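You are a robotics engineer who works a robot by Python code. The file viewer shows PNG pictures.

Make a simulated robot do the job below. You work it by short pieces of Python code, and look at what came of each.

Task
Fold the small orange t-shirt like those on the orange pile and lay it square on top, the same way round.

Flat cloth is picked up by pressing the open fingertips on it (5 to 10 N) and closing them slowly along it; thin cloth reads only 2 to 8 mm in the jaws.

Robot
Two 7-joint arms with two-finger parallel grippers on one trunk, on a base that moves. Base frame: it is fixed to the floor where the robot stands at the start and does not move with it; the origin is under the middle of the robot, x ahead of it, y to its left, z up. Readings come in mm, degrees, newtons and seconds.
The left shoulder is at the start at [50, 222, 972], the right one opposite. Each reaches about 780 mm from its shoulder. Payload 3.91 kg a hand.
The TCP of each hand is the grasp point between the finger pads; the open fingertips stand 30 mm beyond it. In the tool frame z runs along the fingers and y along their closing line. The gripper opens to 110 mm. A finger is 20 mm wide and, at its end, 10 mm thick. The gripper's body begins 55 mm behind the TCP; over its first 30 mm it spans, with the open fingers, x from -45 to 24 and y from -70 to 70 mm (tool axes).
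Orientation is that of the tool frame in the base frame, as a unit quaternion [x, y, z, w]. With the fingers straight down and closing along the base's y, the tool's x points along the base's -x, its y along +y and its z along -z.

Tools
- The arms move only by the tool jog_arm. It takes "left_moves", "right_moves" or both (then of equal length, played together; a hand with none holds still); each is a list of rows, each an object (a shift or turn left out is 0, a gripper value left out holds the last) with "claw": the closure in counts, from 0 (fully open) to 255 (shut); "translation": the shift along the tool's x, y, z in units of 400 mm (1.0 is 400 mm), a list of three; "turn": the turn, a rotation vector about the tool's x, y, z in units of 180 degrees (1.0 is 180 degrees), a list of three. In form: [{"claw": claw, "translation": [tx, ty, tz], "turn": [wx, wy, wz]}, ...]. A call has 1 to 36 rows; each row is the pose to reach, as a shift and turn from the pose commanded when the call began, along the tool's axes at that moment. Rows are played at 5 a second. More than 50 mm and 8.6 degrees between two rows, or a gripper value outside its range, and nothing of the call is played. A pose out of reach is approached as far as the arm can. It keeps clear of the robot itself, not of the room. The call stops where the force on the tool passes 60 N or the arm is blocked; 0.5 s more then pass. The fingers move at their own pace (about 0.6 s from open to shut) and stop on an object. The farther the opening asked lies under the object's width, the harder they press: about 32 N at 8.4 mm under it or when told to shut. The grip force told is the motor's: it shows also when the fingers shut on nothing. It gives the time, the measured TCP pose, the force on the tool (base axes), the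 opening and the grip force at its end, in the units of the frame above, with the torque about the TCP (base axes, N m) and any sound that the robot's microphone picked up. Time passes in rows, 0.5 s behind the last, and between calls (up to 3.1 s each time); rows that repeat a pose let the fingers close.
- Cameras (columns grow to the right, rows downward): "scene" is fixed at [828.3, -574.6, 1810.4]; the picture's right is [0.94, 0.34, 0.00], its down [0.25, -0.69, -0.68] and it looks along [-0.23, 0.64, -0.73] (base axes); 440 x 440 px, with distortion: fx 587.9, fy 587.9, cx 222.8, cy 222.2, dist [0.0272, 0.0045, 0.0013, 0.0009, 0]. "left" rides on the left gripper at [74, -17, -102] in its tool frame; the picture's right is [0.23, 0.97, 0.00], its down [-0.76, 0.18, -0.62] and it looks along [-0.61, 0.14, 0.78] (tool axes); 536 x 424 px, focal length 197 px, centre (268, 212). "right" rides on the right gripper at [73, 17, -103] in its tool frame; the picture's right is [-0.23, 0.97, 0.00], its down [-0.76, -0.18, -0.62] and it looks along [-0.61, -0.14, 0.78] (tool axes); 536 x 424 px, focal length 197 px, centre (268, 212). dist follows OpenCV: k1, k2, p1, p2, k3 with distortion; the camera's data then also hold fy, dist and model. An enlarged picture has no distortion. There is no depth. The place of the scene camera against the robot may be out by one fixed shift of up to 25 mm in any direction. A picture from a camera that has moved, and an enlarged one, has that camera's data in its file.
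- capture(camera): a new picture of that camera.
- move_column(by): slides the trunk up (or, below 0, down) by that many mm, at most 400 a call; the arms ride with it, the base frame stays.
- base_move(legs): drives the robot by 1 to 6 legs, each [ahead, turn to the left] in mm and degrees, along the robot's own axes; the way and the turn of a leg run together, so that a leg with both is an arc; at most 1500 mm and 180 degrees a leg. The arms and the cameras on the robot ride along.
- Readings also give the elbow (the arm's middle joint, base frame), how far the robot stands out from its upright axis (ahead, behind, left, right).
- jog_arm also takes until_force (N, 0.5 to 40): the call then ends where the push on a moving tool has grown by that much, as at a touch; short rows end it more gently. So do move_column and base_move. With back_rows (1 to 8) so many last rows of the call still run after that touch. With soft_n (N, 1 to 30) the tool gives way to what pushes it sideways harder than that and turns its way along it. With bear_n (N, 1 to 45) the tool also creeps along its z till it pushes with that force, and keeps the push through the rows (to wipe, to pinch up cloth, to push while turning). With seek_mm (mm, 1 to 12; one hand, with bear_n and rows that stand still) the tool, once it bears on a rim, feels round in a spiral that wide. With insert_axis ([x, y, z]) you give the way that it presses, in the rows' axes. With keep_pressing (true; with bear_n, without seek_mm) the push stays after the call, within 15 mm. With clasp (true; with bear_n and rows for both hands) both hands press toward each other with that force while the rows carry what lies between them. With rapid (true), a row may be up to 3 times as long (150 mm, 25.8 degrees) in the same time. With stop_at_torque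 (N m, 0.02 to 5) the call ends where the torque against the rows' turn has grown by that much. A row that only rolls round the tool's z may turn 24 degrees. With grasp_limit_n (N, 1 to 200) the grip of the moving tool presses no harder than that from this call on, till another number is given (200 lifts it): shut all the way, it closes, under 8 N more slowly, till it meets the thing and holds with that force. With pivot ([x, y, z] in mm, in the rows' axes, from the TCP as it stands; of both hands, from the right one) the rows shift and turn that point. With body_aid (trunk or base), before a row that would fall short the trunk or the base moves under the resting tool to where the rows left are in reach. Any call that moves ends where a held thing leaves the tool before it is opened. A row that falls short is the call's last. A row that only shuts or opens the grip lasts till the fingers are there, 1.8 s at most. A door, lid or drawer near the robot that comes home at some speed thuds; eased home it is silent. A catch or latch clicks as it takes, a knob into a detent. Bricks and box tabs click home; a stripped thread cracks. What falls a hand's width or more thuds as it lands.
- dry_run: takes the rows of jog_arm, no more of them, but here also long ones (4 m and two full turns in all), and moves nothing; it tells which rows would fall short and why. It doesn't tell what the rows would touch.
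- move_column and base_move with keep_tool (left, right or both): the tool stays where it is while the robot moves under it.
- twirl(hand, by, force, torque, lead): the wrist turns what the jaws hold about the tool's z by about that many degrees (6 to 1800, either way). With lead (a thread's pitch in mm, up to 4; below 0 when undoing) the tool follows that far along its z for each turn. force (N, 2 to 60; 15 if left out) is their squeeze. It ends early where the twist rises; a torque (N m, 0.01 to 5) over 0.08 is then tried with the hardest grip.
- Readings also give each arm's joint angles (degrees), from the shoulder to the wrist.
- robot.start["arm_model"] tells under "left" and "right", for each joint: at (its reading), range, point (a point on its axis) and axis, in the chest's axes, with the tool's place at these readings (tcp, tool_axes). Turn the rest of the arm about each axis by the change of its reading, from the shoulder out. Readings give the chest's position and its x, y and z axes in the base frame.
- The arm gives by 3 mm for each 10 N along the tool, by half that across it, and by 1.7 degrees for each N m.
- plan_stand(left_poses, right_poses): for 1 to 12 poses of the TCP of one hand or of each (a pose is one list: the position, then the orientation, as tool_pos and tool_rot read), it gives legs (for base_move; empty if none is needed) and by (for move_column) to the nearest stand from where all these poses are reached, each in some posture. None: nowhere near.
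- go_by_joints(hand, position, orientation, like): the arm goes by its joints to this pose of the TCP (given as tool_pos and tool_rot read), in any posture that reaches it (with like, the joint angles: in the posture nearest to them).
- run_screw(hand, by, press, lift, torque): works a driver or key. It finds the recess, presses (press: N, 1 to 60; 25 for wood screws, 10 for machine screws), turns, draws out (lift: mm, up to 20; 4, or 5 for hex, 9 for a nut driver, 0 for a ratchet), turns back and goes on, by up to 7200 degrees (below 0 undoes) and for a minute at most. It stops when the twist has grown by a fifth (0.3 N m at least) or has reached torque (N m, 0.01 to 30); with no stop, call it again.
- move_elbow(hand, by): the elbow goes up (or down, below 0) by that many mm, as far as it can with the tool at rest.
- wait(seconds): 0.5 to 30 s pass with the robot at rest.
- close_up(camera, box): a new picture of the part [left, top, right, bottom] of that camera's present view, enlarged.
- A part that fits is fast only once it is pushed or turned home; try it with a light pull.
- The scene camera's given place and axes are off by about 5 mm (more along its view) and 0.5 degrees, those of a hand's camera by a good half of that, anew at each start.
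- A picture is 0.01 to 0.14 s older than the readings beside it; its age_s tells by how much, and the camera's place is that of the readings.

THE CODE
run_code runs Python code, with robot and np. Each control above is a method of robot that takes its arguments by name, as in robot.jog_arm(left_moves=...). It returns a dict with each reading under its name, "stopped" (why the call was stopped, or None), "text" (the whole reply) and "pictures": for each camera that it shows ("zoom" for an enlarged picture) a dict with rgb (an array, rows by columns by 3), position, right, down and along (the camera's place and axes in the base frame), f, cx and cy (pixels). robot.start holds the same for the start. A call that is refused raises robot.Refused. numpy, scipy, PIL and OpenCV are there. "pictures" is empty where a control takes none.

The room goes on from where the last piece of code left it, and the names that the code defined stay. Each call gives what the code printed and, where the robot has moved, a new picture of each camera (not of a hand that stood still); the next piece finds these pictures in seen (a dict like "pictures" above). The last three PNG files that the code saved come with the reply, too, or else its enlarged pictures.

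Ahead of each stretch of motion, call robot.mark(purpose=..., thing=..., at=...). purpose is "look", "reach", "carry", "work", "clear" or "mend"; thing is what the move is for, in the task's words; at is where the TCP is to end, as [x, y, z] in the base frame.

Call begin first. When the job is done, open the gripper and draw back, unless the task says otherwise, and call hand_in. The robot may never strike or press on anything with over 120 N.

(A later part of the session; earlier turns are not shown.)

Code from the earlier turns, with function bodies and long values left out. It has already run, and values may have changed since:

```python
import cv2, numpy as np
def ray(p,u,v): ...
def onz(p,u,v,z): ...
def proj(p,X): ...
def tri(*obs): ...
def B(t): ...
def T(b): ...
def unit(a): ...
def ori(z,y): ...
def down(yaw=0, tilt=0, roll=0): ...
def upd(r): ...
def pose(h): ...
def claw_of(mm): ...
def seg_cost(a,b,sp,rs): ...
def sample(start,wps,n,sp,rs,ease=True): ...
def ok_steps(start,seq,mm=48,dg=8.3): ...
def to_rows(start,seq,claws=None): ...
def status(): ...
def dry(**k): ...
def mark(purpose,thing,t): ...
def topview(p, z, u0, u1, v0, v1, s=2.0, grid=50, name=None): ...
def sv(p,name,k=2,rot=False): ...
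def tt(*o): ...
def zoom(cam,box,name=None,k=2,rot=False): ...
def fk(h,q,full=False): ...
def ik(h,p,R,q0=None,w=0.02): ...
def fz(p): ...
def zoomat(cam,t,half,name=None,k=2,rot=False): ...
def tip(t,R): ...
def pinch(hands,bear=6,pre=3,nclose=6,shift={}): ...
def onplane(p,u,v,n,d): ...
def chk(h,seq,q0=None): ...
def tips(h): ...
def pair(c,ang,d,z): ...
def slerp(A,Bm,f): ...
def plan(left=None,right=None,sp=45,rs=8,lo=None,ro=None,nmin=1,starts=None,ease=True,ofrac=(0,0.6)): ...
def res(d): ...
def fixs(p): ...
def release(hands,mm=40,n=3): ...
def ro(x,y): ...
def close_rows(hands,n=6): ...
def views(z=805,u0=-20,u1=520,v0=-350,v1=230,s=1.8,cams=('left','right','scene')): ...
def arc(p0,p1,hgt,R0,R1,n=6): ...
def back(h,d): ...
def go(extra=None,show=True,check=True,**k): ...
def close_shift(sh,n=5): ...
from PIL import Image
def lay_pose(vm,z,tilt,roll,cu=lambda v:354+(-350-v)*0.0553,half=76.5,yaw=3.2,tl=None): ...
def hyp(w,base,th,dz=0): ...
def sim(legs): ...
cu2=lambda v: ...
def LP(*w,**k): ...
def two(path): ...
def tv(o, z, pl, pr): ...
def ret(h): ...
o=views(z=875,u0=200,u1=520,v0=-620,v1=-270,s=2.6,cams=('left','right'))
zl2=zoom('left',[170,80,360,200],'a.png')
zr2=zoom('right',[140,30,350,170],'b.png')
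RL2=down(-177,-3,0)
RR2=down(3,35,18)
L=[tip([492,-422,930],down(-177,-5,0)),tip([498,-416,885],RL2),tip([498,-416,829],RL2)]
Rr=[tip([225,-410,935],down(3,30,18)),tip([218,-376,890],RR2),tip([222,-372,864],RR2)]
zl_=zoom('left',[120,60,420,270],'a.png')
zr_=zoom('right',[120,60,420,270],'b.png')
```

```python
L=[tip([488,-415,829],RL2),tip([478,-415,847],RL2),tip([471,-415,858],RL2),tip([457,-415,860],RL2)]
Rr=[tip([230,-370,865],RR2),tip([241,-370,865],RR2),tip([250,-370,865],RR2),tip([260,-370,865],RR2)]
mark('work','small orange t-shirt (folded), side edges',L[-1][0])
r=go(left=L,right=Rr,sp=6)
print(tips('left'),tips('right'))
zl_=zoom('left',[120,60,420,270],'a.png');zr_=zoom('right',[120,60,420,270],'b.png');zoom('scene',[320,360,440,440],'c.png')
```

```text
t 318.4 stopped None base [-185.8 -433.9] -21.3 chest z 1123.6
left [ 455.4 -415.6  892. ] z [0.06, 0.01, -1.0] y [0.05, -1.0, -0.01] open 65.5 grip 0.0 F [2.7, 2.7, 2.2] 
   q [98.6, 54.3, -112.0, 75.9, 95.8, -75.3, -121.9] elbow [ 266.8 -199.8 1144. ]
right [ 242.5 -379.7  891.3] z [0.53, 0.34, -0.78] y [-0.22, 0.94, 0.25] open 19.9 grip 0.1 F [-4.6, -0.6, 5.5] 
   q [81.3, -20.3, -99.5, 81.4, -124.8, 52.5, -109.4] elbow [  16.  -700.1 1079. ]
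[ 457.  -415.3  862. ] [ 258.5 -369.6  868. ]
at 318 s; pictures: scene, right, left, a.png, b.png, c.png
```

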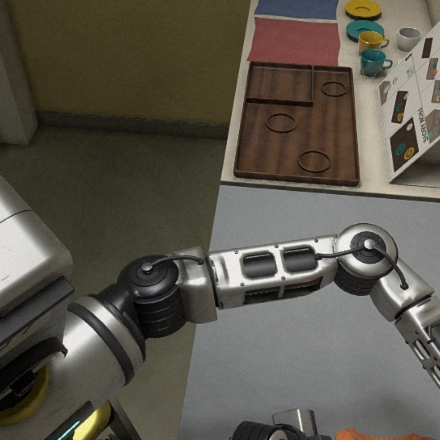

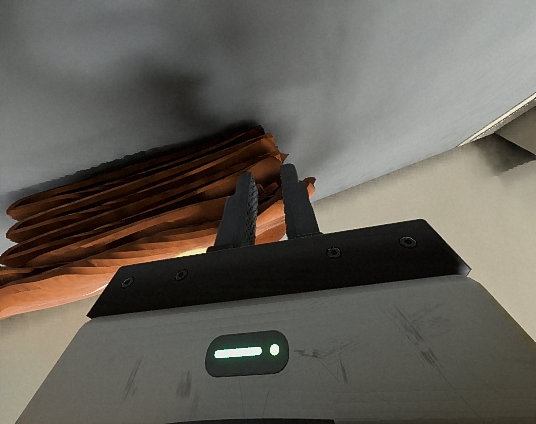

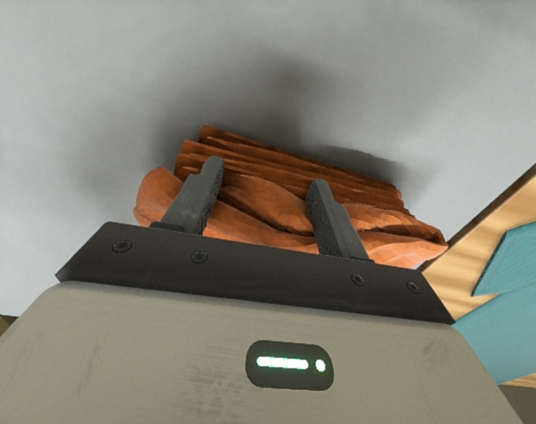

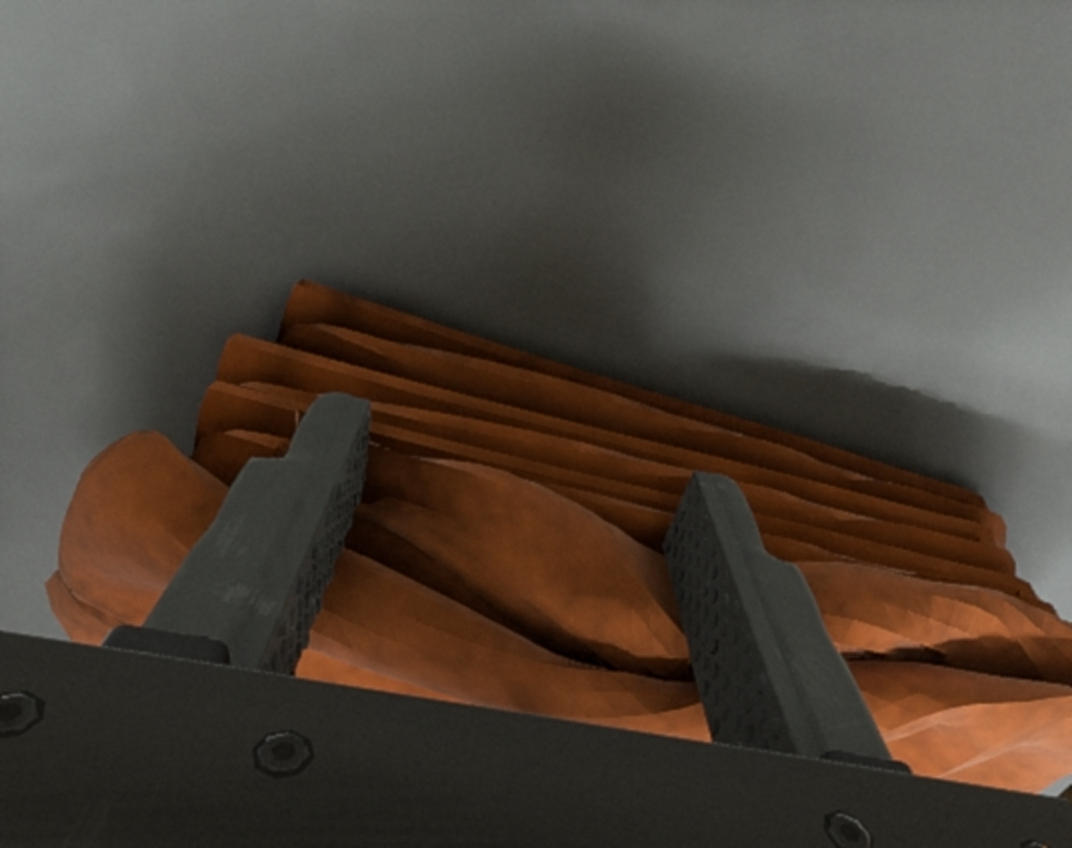

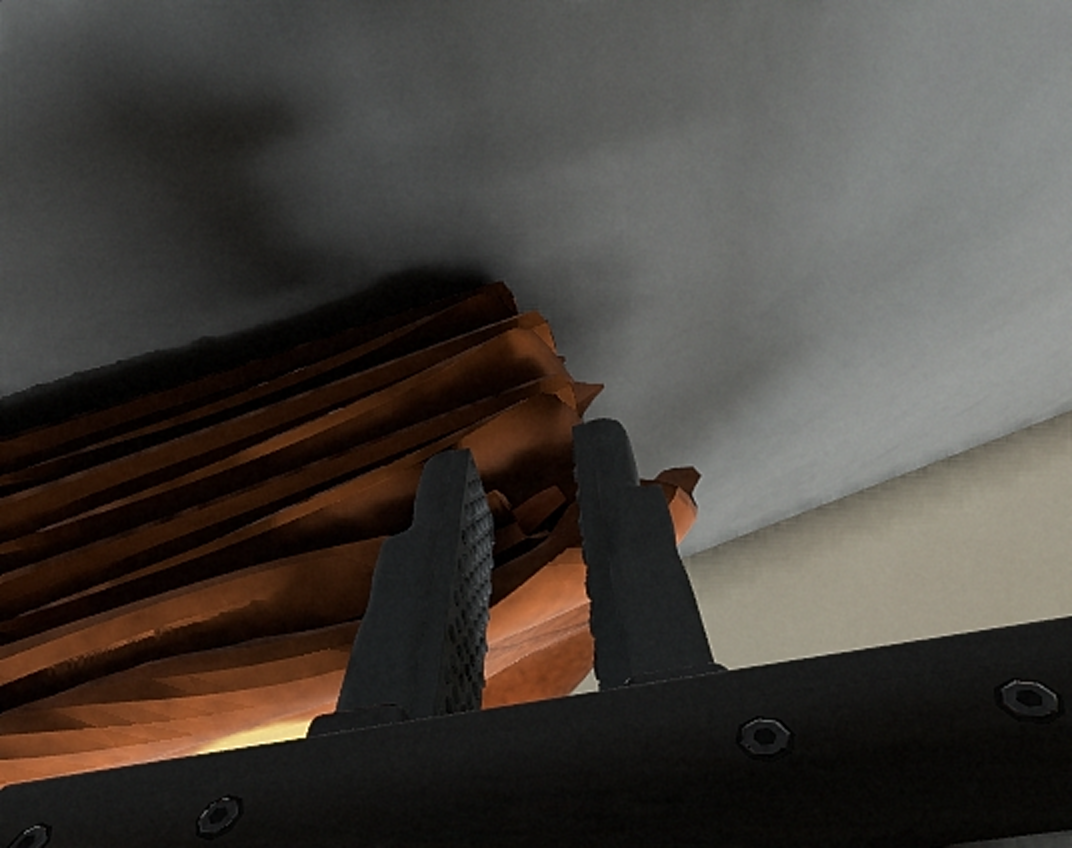

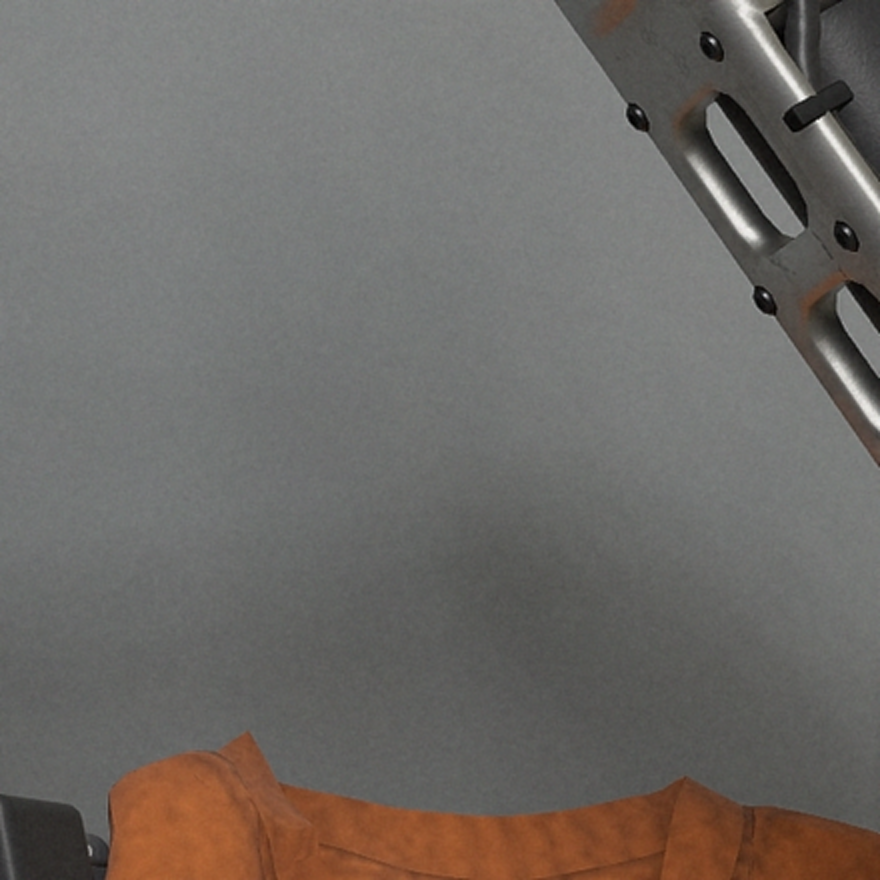

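```python
L=[tip([468,-415,873],RL2),tip([485,-420,905],RL2),tip([455,-450,1030],down(-177,-12,-5))]
Rr=[tip([247,-373,878],RR2),tip([228,-390,912],RR2),tip([262,-470,1030],down(3,16,14))]
mark('clear','small orange t-shirt (folded)',L[-1][0])
r=go(left=L,right=Rr,sp=16,lo=110,ro=110,ofrac=(0.5,1))
o=views(z=875,u0=200,u1=520,v0=-620,v1=-270,s=2.6,cams=('left','right'))
```

```text
t 321.9 stopped None base [-185.8 -433.9] -21.3 chest z 1122.7
left [ 449.6 -452.2 1058.2] z [0.2, 0.09, -0.98] y [0.07, -0.99, -0.08] open 109.6 grip 0.0 F [1.2, 2.8, -2.4] 
   q [117.0, 46.8, -110.2, 76.0, 94.9, -93.5, -115.8] elbow [ 258.3 -226.5 1215. ]
right [ 256.  -477.8 1055.7] z [0.26, 0.26, -0.93] y [-0.12, 0.97, 0.23] open 110.0 grip 0.1 F [-1.7, 1.3, 0.7] 
   q [99.3, -14.9, -78.5, 67.9, -86.5, 80.5, -135.7] elbow [   8.5 -727.1 1173. ]
at 322 s; pictures: scene, right, left, a.png, b.png
```

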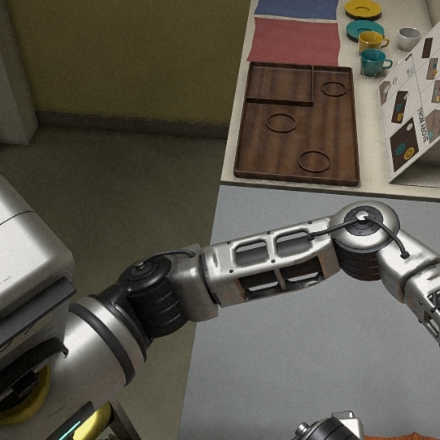

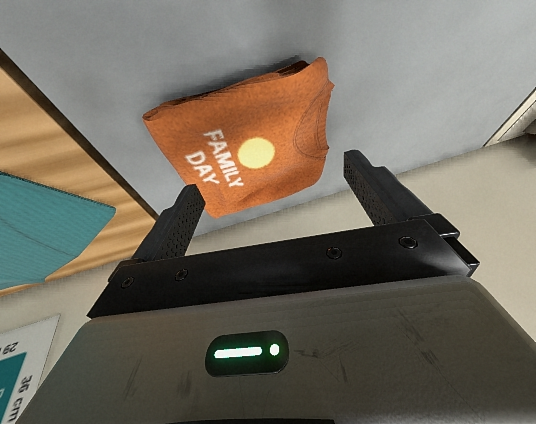

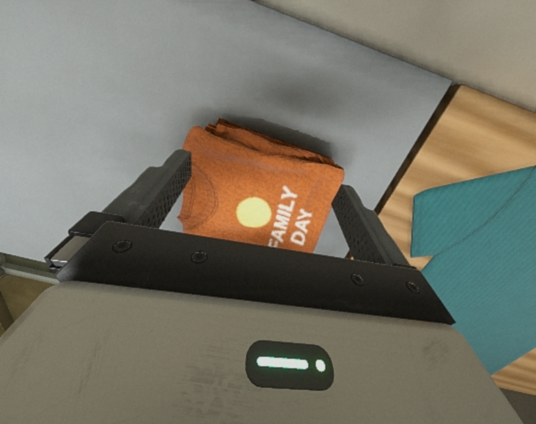

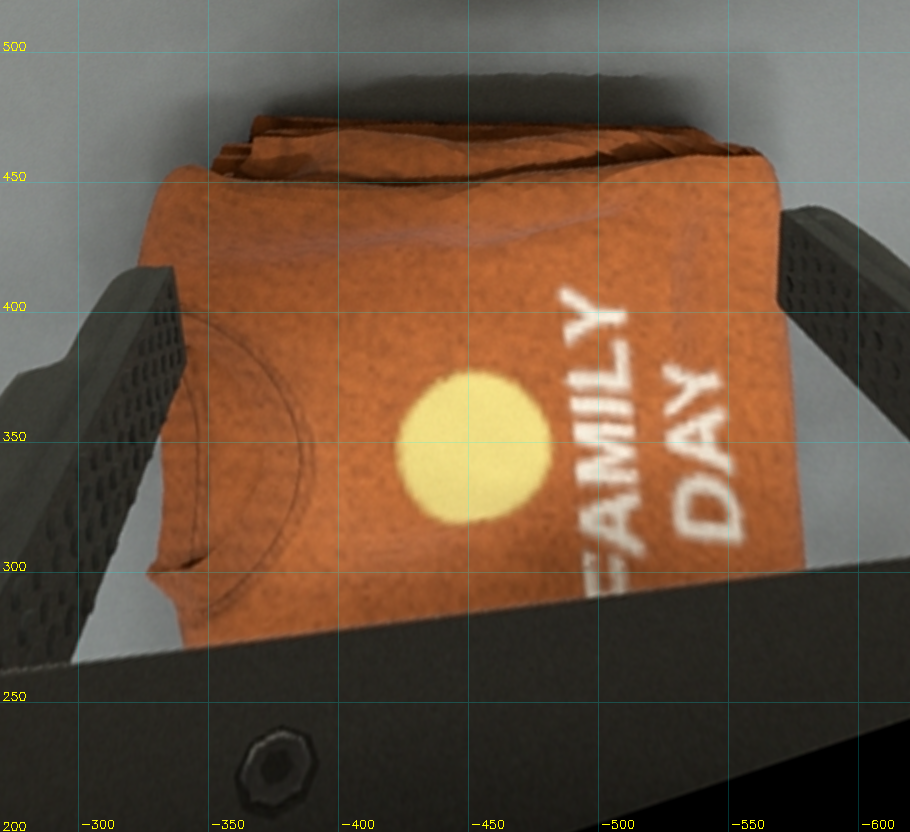

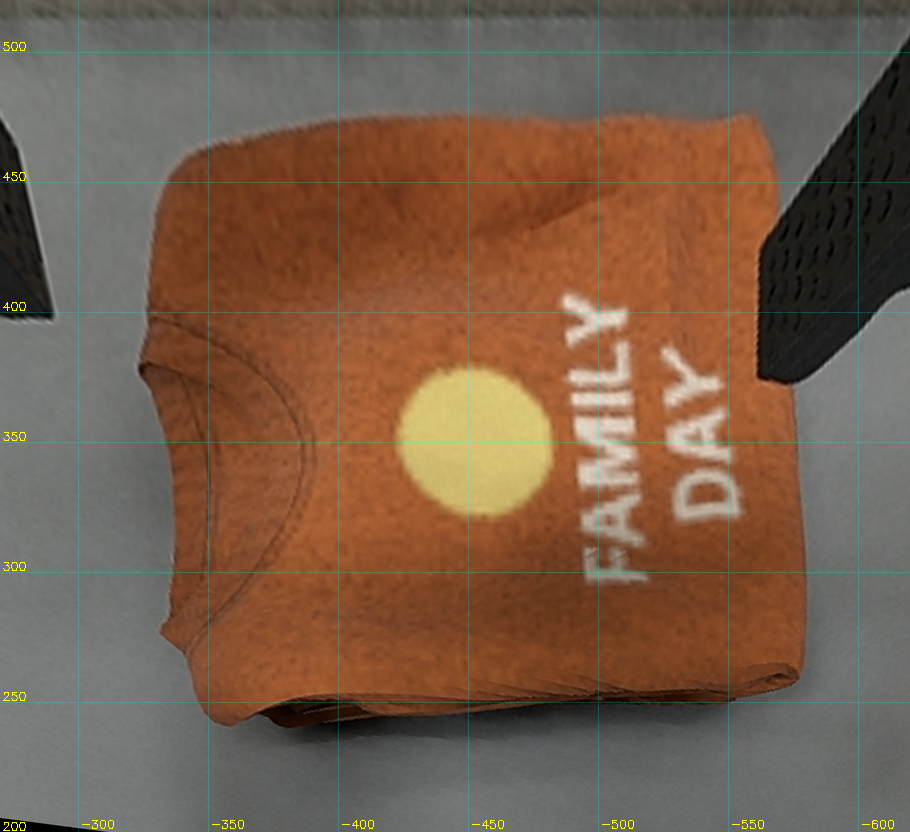

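```python
o3=o
zl3=zoom('left',[160,90,360,240],'a.png');zr3=zoom('right',[130,40,350,230],'b.png')
cl,cr=T(o['left']['position']),T(o['right']['position']);print(cl,cr)
print('sun',tv(o,875,(348,-452),(350,-453)),'Y',tv(o,875,(396,-498),(394,-499)),'D',tv(o,875,(322,-542),(330,-542)))
print('far edge mid',tv(o,875,(449,-430),(476,-432)),'far shoulder',tv(o,875,(450,-333),(455,-337)),'fold corner',tv(o,875,(459,-563),(474,-560)))
```

```text
[ 499.6 -440.7 1174.4] [ 156.9 -491.9 1135.5]
sun (array([ 348.8, -452.6,  876.5]), 0.6) Y (array([ 395.4, -498.7,  873.3]), 0.4) D (array([ 325.7, -540.3,  881.3]), 0.4)
far edge mid (array([ 452.6, -433.5,  893.9]), 2.8) far shoulder (array([ 451.1, -336.7,  878.9]), 2.3) fold corner (array([ 460.5, -557.7,  886.4]), 0.6)
at 322 s; pictures: a.png, b.png
```

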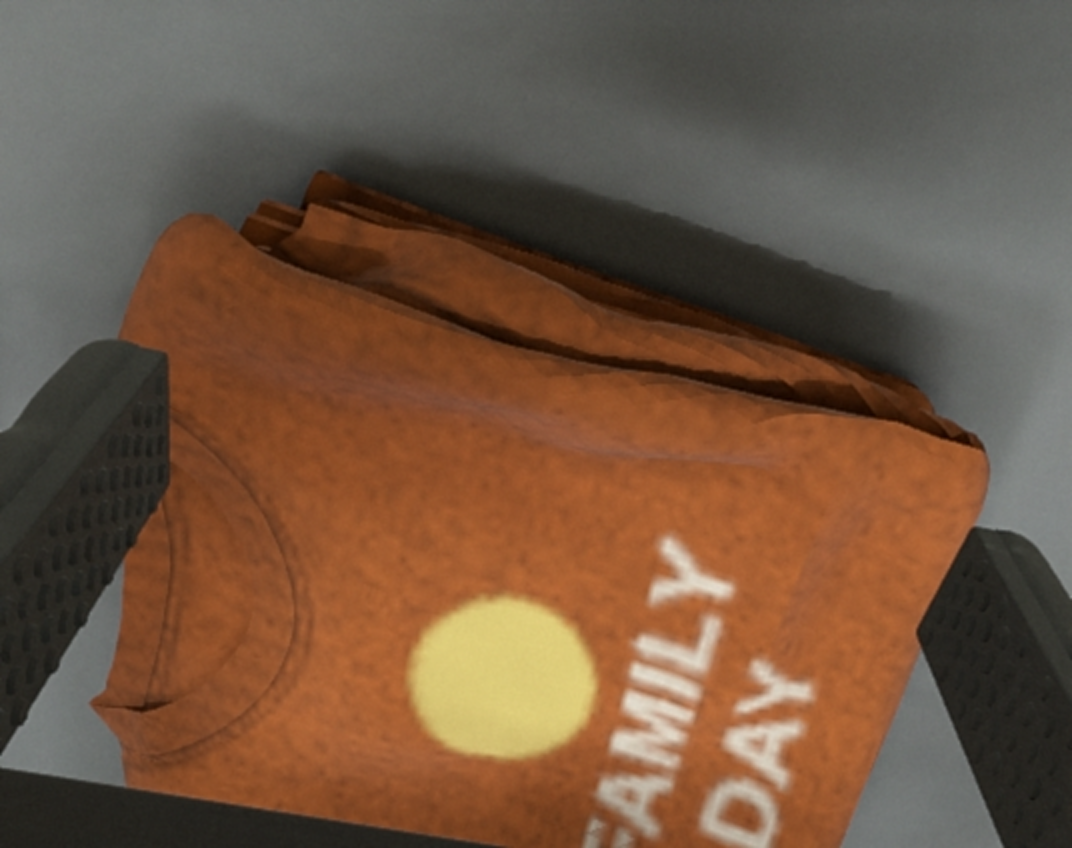

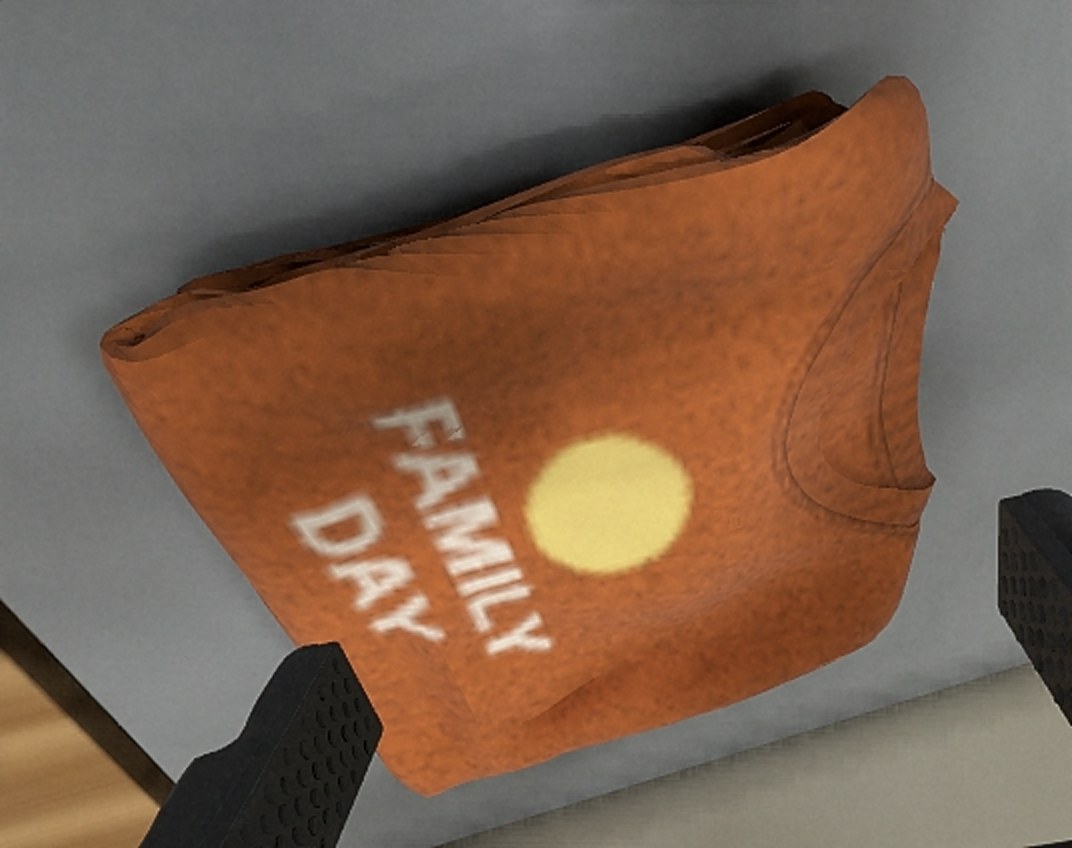

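```python
RL3=down(-177,-4,0)
L=[tip([420,-422,915],RL3),tip([419,-420,879],RL3),tip([433,-419,878],RL3)]
mark('work','small orange t-shirt (folded), far edge',L[-1][0])
r=go(left=L,sp=12,lo=66,ofrac=(0,0.5))
print(tips('left'))
L=[tip([434,-419,905],RL3),tip([445,-450,1045],down(-177,-12,-5))]
mark('clear','small orange t-shirt (folded)',L[-1][0])
r=go(left=L,sp=20,lo=110,ofrac=(0.4,1))
o=views(z=875,u0=200,u1=520,v0=-620,v1=-270,s=2.6,cams=('left','right'))
```

```text
t 325.7 stopped None base [-185.8 -433.9] -21.3 chest z 1123.1
left [ 430.5 -418.2  907.3] z [0.07, 0.01, -1.0] y [0.06, -1.0, -0.01] open 65.4 grip 0.1 F [-0.9, 1.8, 1.7] 
   q [101.9, 57.3, -112.3, 84.8, 93.8, -77.0, -115.5] elbow [ 260.3 -183.8 1152. ]
right [ 256.  -477.8 1055.5] z [0.26, 0.26, -0.93] y [-0.12, 0.97, 0.23] open 110.0 grip 0.0 F [-1.4, 1.7, 0.3] 
   q [99.3, -14.8, -78.6, 68.0, -86.6, 80.4, -135.6] elbow [   8.5 -727.1 1173. ]
[ 432.6 -418.   877.4]
t 328.4 stopped None base [-185.8 -433.9] -21.3 chest z 1123.9
left [ 439.2 -452.7 1074.5] z [0.2, 0.09, -0.98] y [0.07, -0.99, -0.08] open 109.4 grip 0.1 F [0.8, 3.1, -1.4] 
   q [118.1, 47.2, -108.3, 77.8, 94.8, -96.3, -114.3] elbow [ 256.8 -224.1 1220. ]
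right [ 256.  -477.8 1055.5] z [0.26, 0.26, -0.93] y [-0.12, 0.97, 0.23] open 110.0 grip 0.0 F [-0.4, 2.0, 0.0] 
   q [99.2, -14.8, -78.7, 68.1, -86.6, 80.3, -135.6] elbow [   8.5 -727.1 1173. ]
at 328 s; pictures: scene, left, a.png, b.png
```

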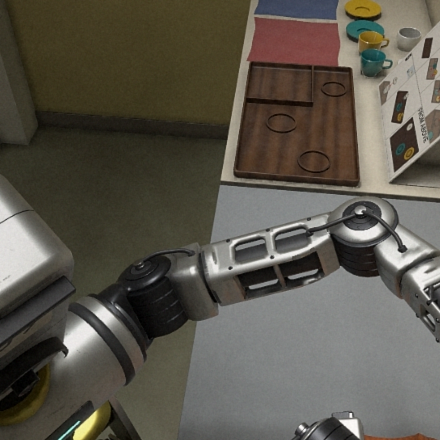

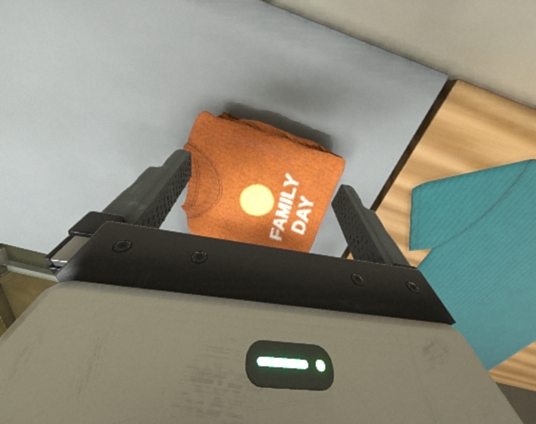

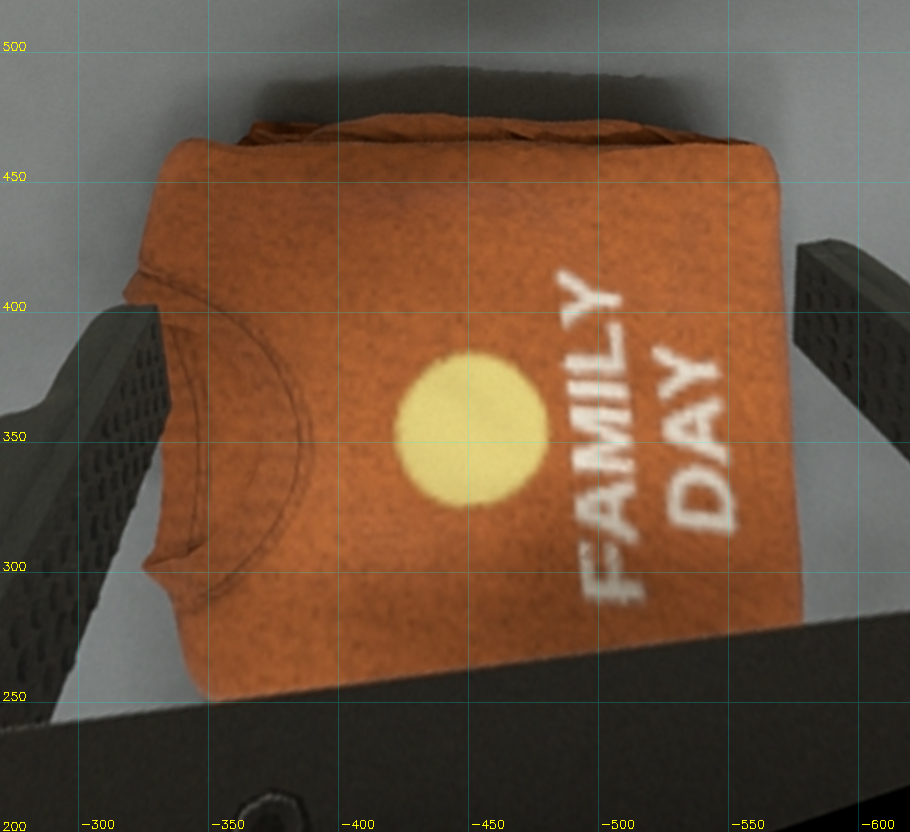

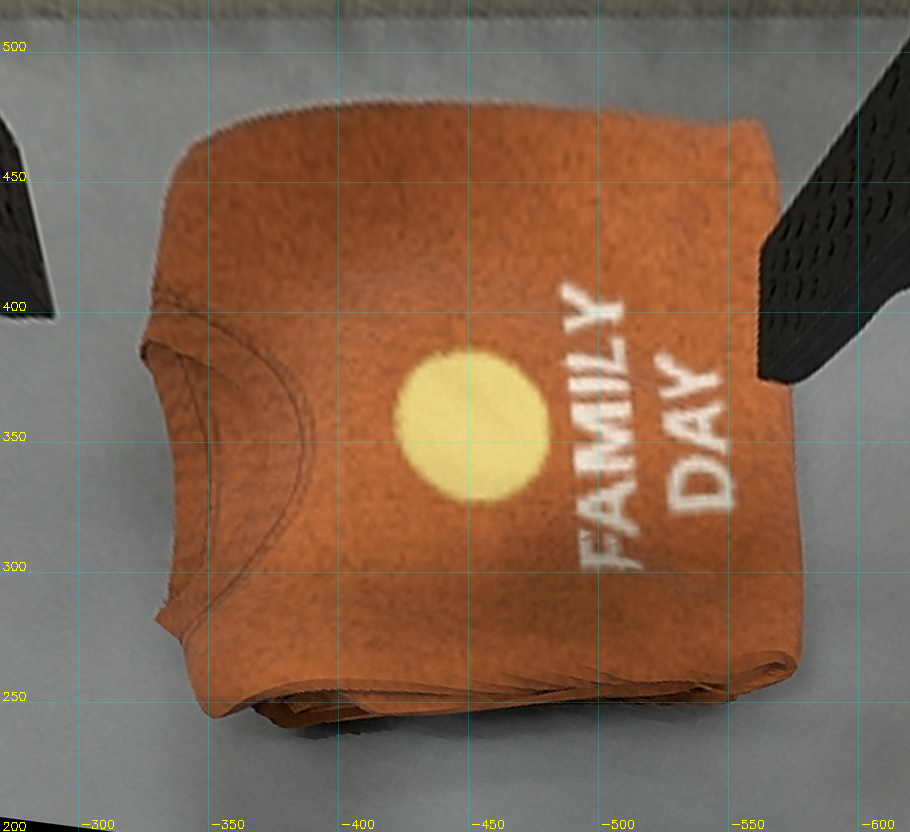

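```python
print('sun',tv(o,875,(355,-452),(356,-452)),'far edge',tv(o,875,(465,-430),(481,-431)),'near shoulder',tv(o,875,(251,-352),(244,-353)))
print('collar tips',tv(o,875,(406,-317),(385,-324)),tv(o,875,(302,-325),(282,-329)))
s0=robot.start['pictures']['scene']['rgb'];s1=robot.capture(camera='scene')['pictures']['scene']['rgb']
Image.fromarray(np.hstack([s0,s1])).resize((1320,660),Image.LANCZOS).save('a.png')
zoom('right',[130,40,350,230],'b.png');zoom('left',[160,90,360,250],'c.png')
```

```text
sun (array([ 355.4, -452. ,  875.8]), 0.1) far edge (array([ 466.1, -432.1,  886.8]), 1.7) near shoulder (array([ 246.1, -349.9,  868.7]), 0.3)
collar tips (array([ 401.4, -310.8,  856.4]), 1.1) (array([ 290.9, -317.8,  856.5]), 0.3)
at 328 s; pictures: a.png, b.png, c.png
```

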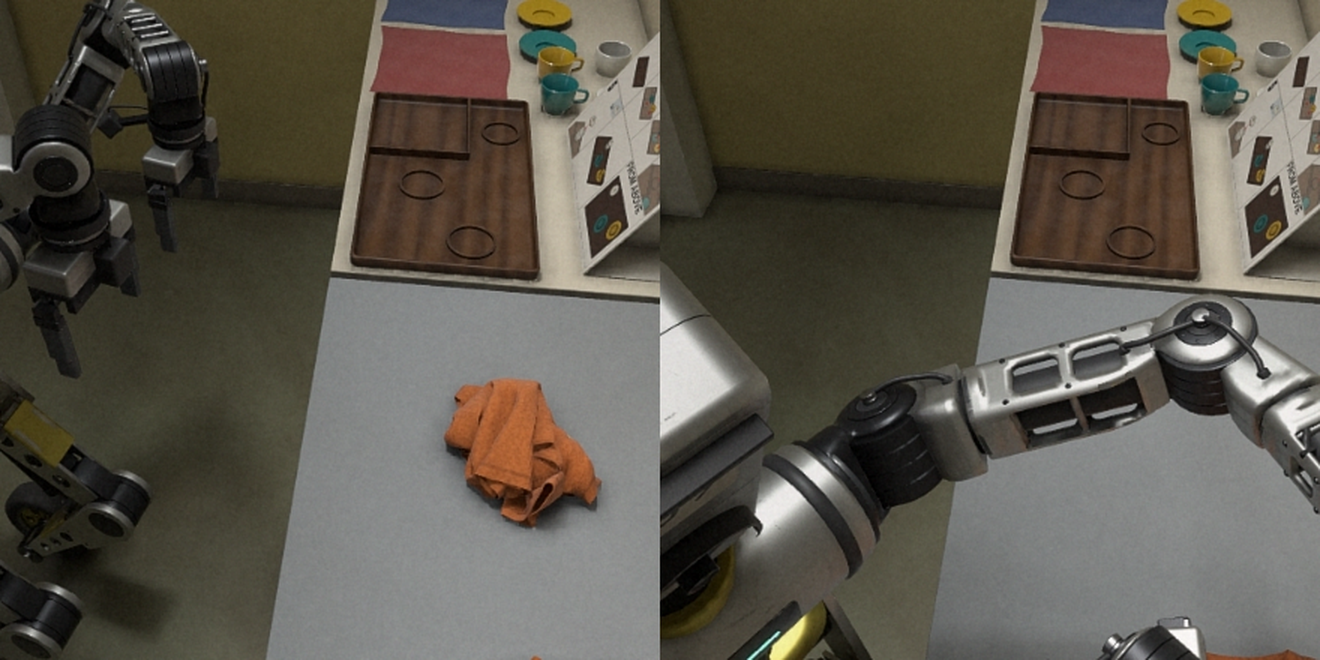

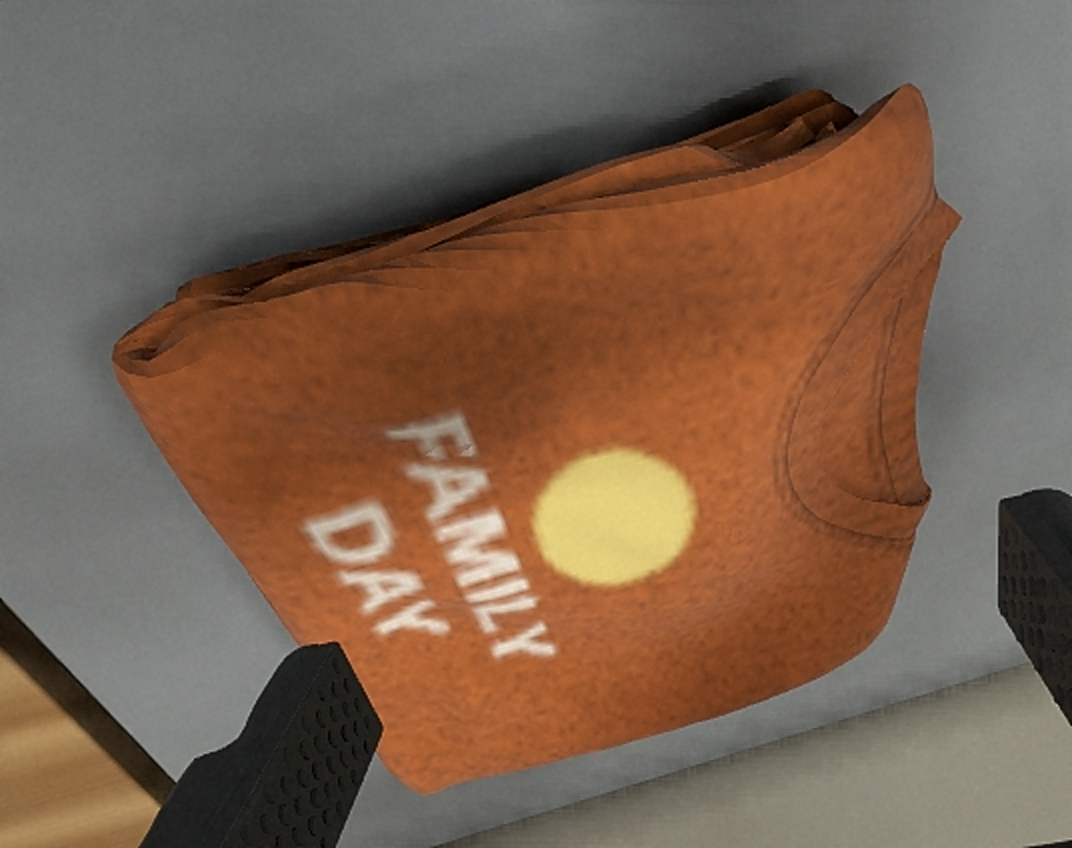

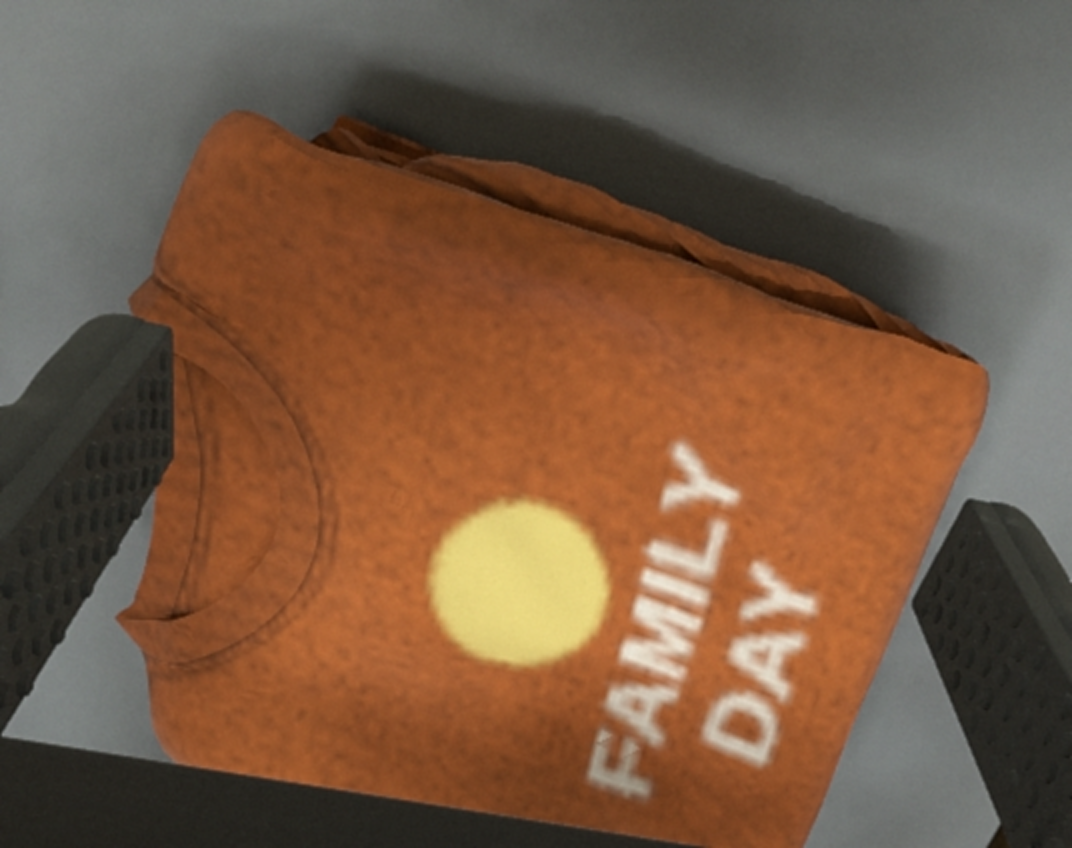

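Request:
hand_in()

```text
Handed in.
```

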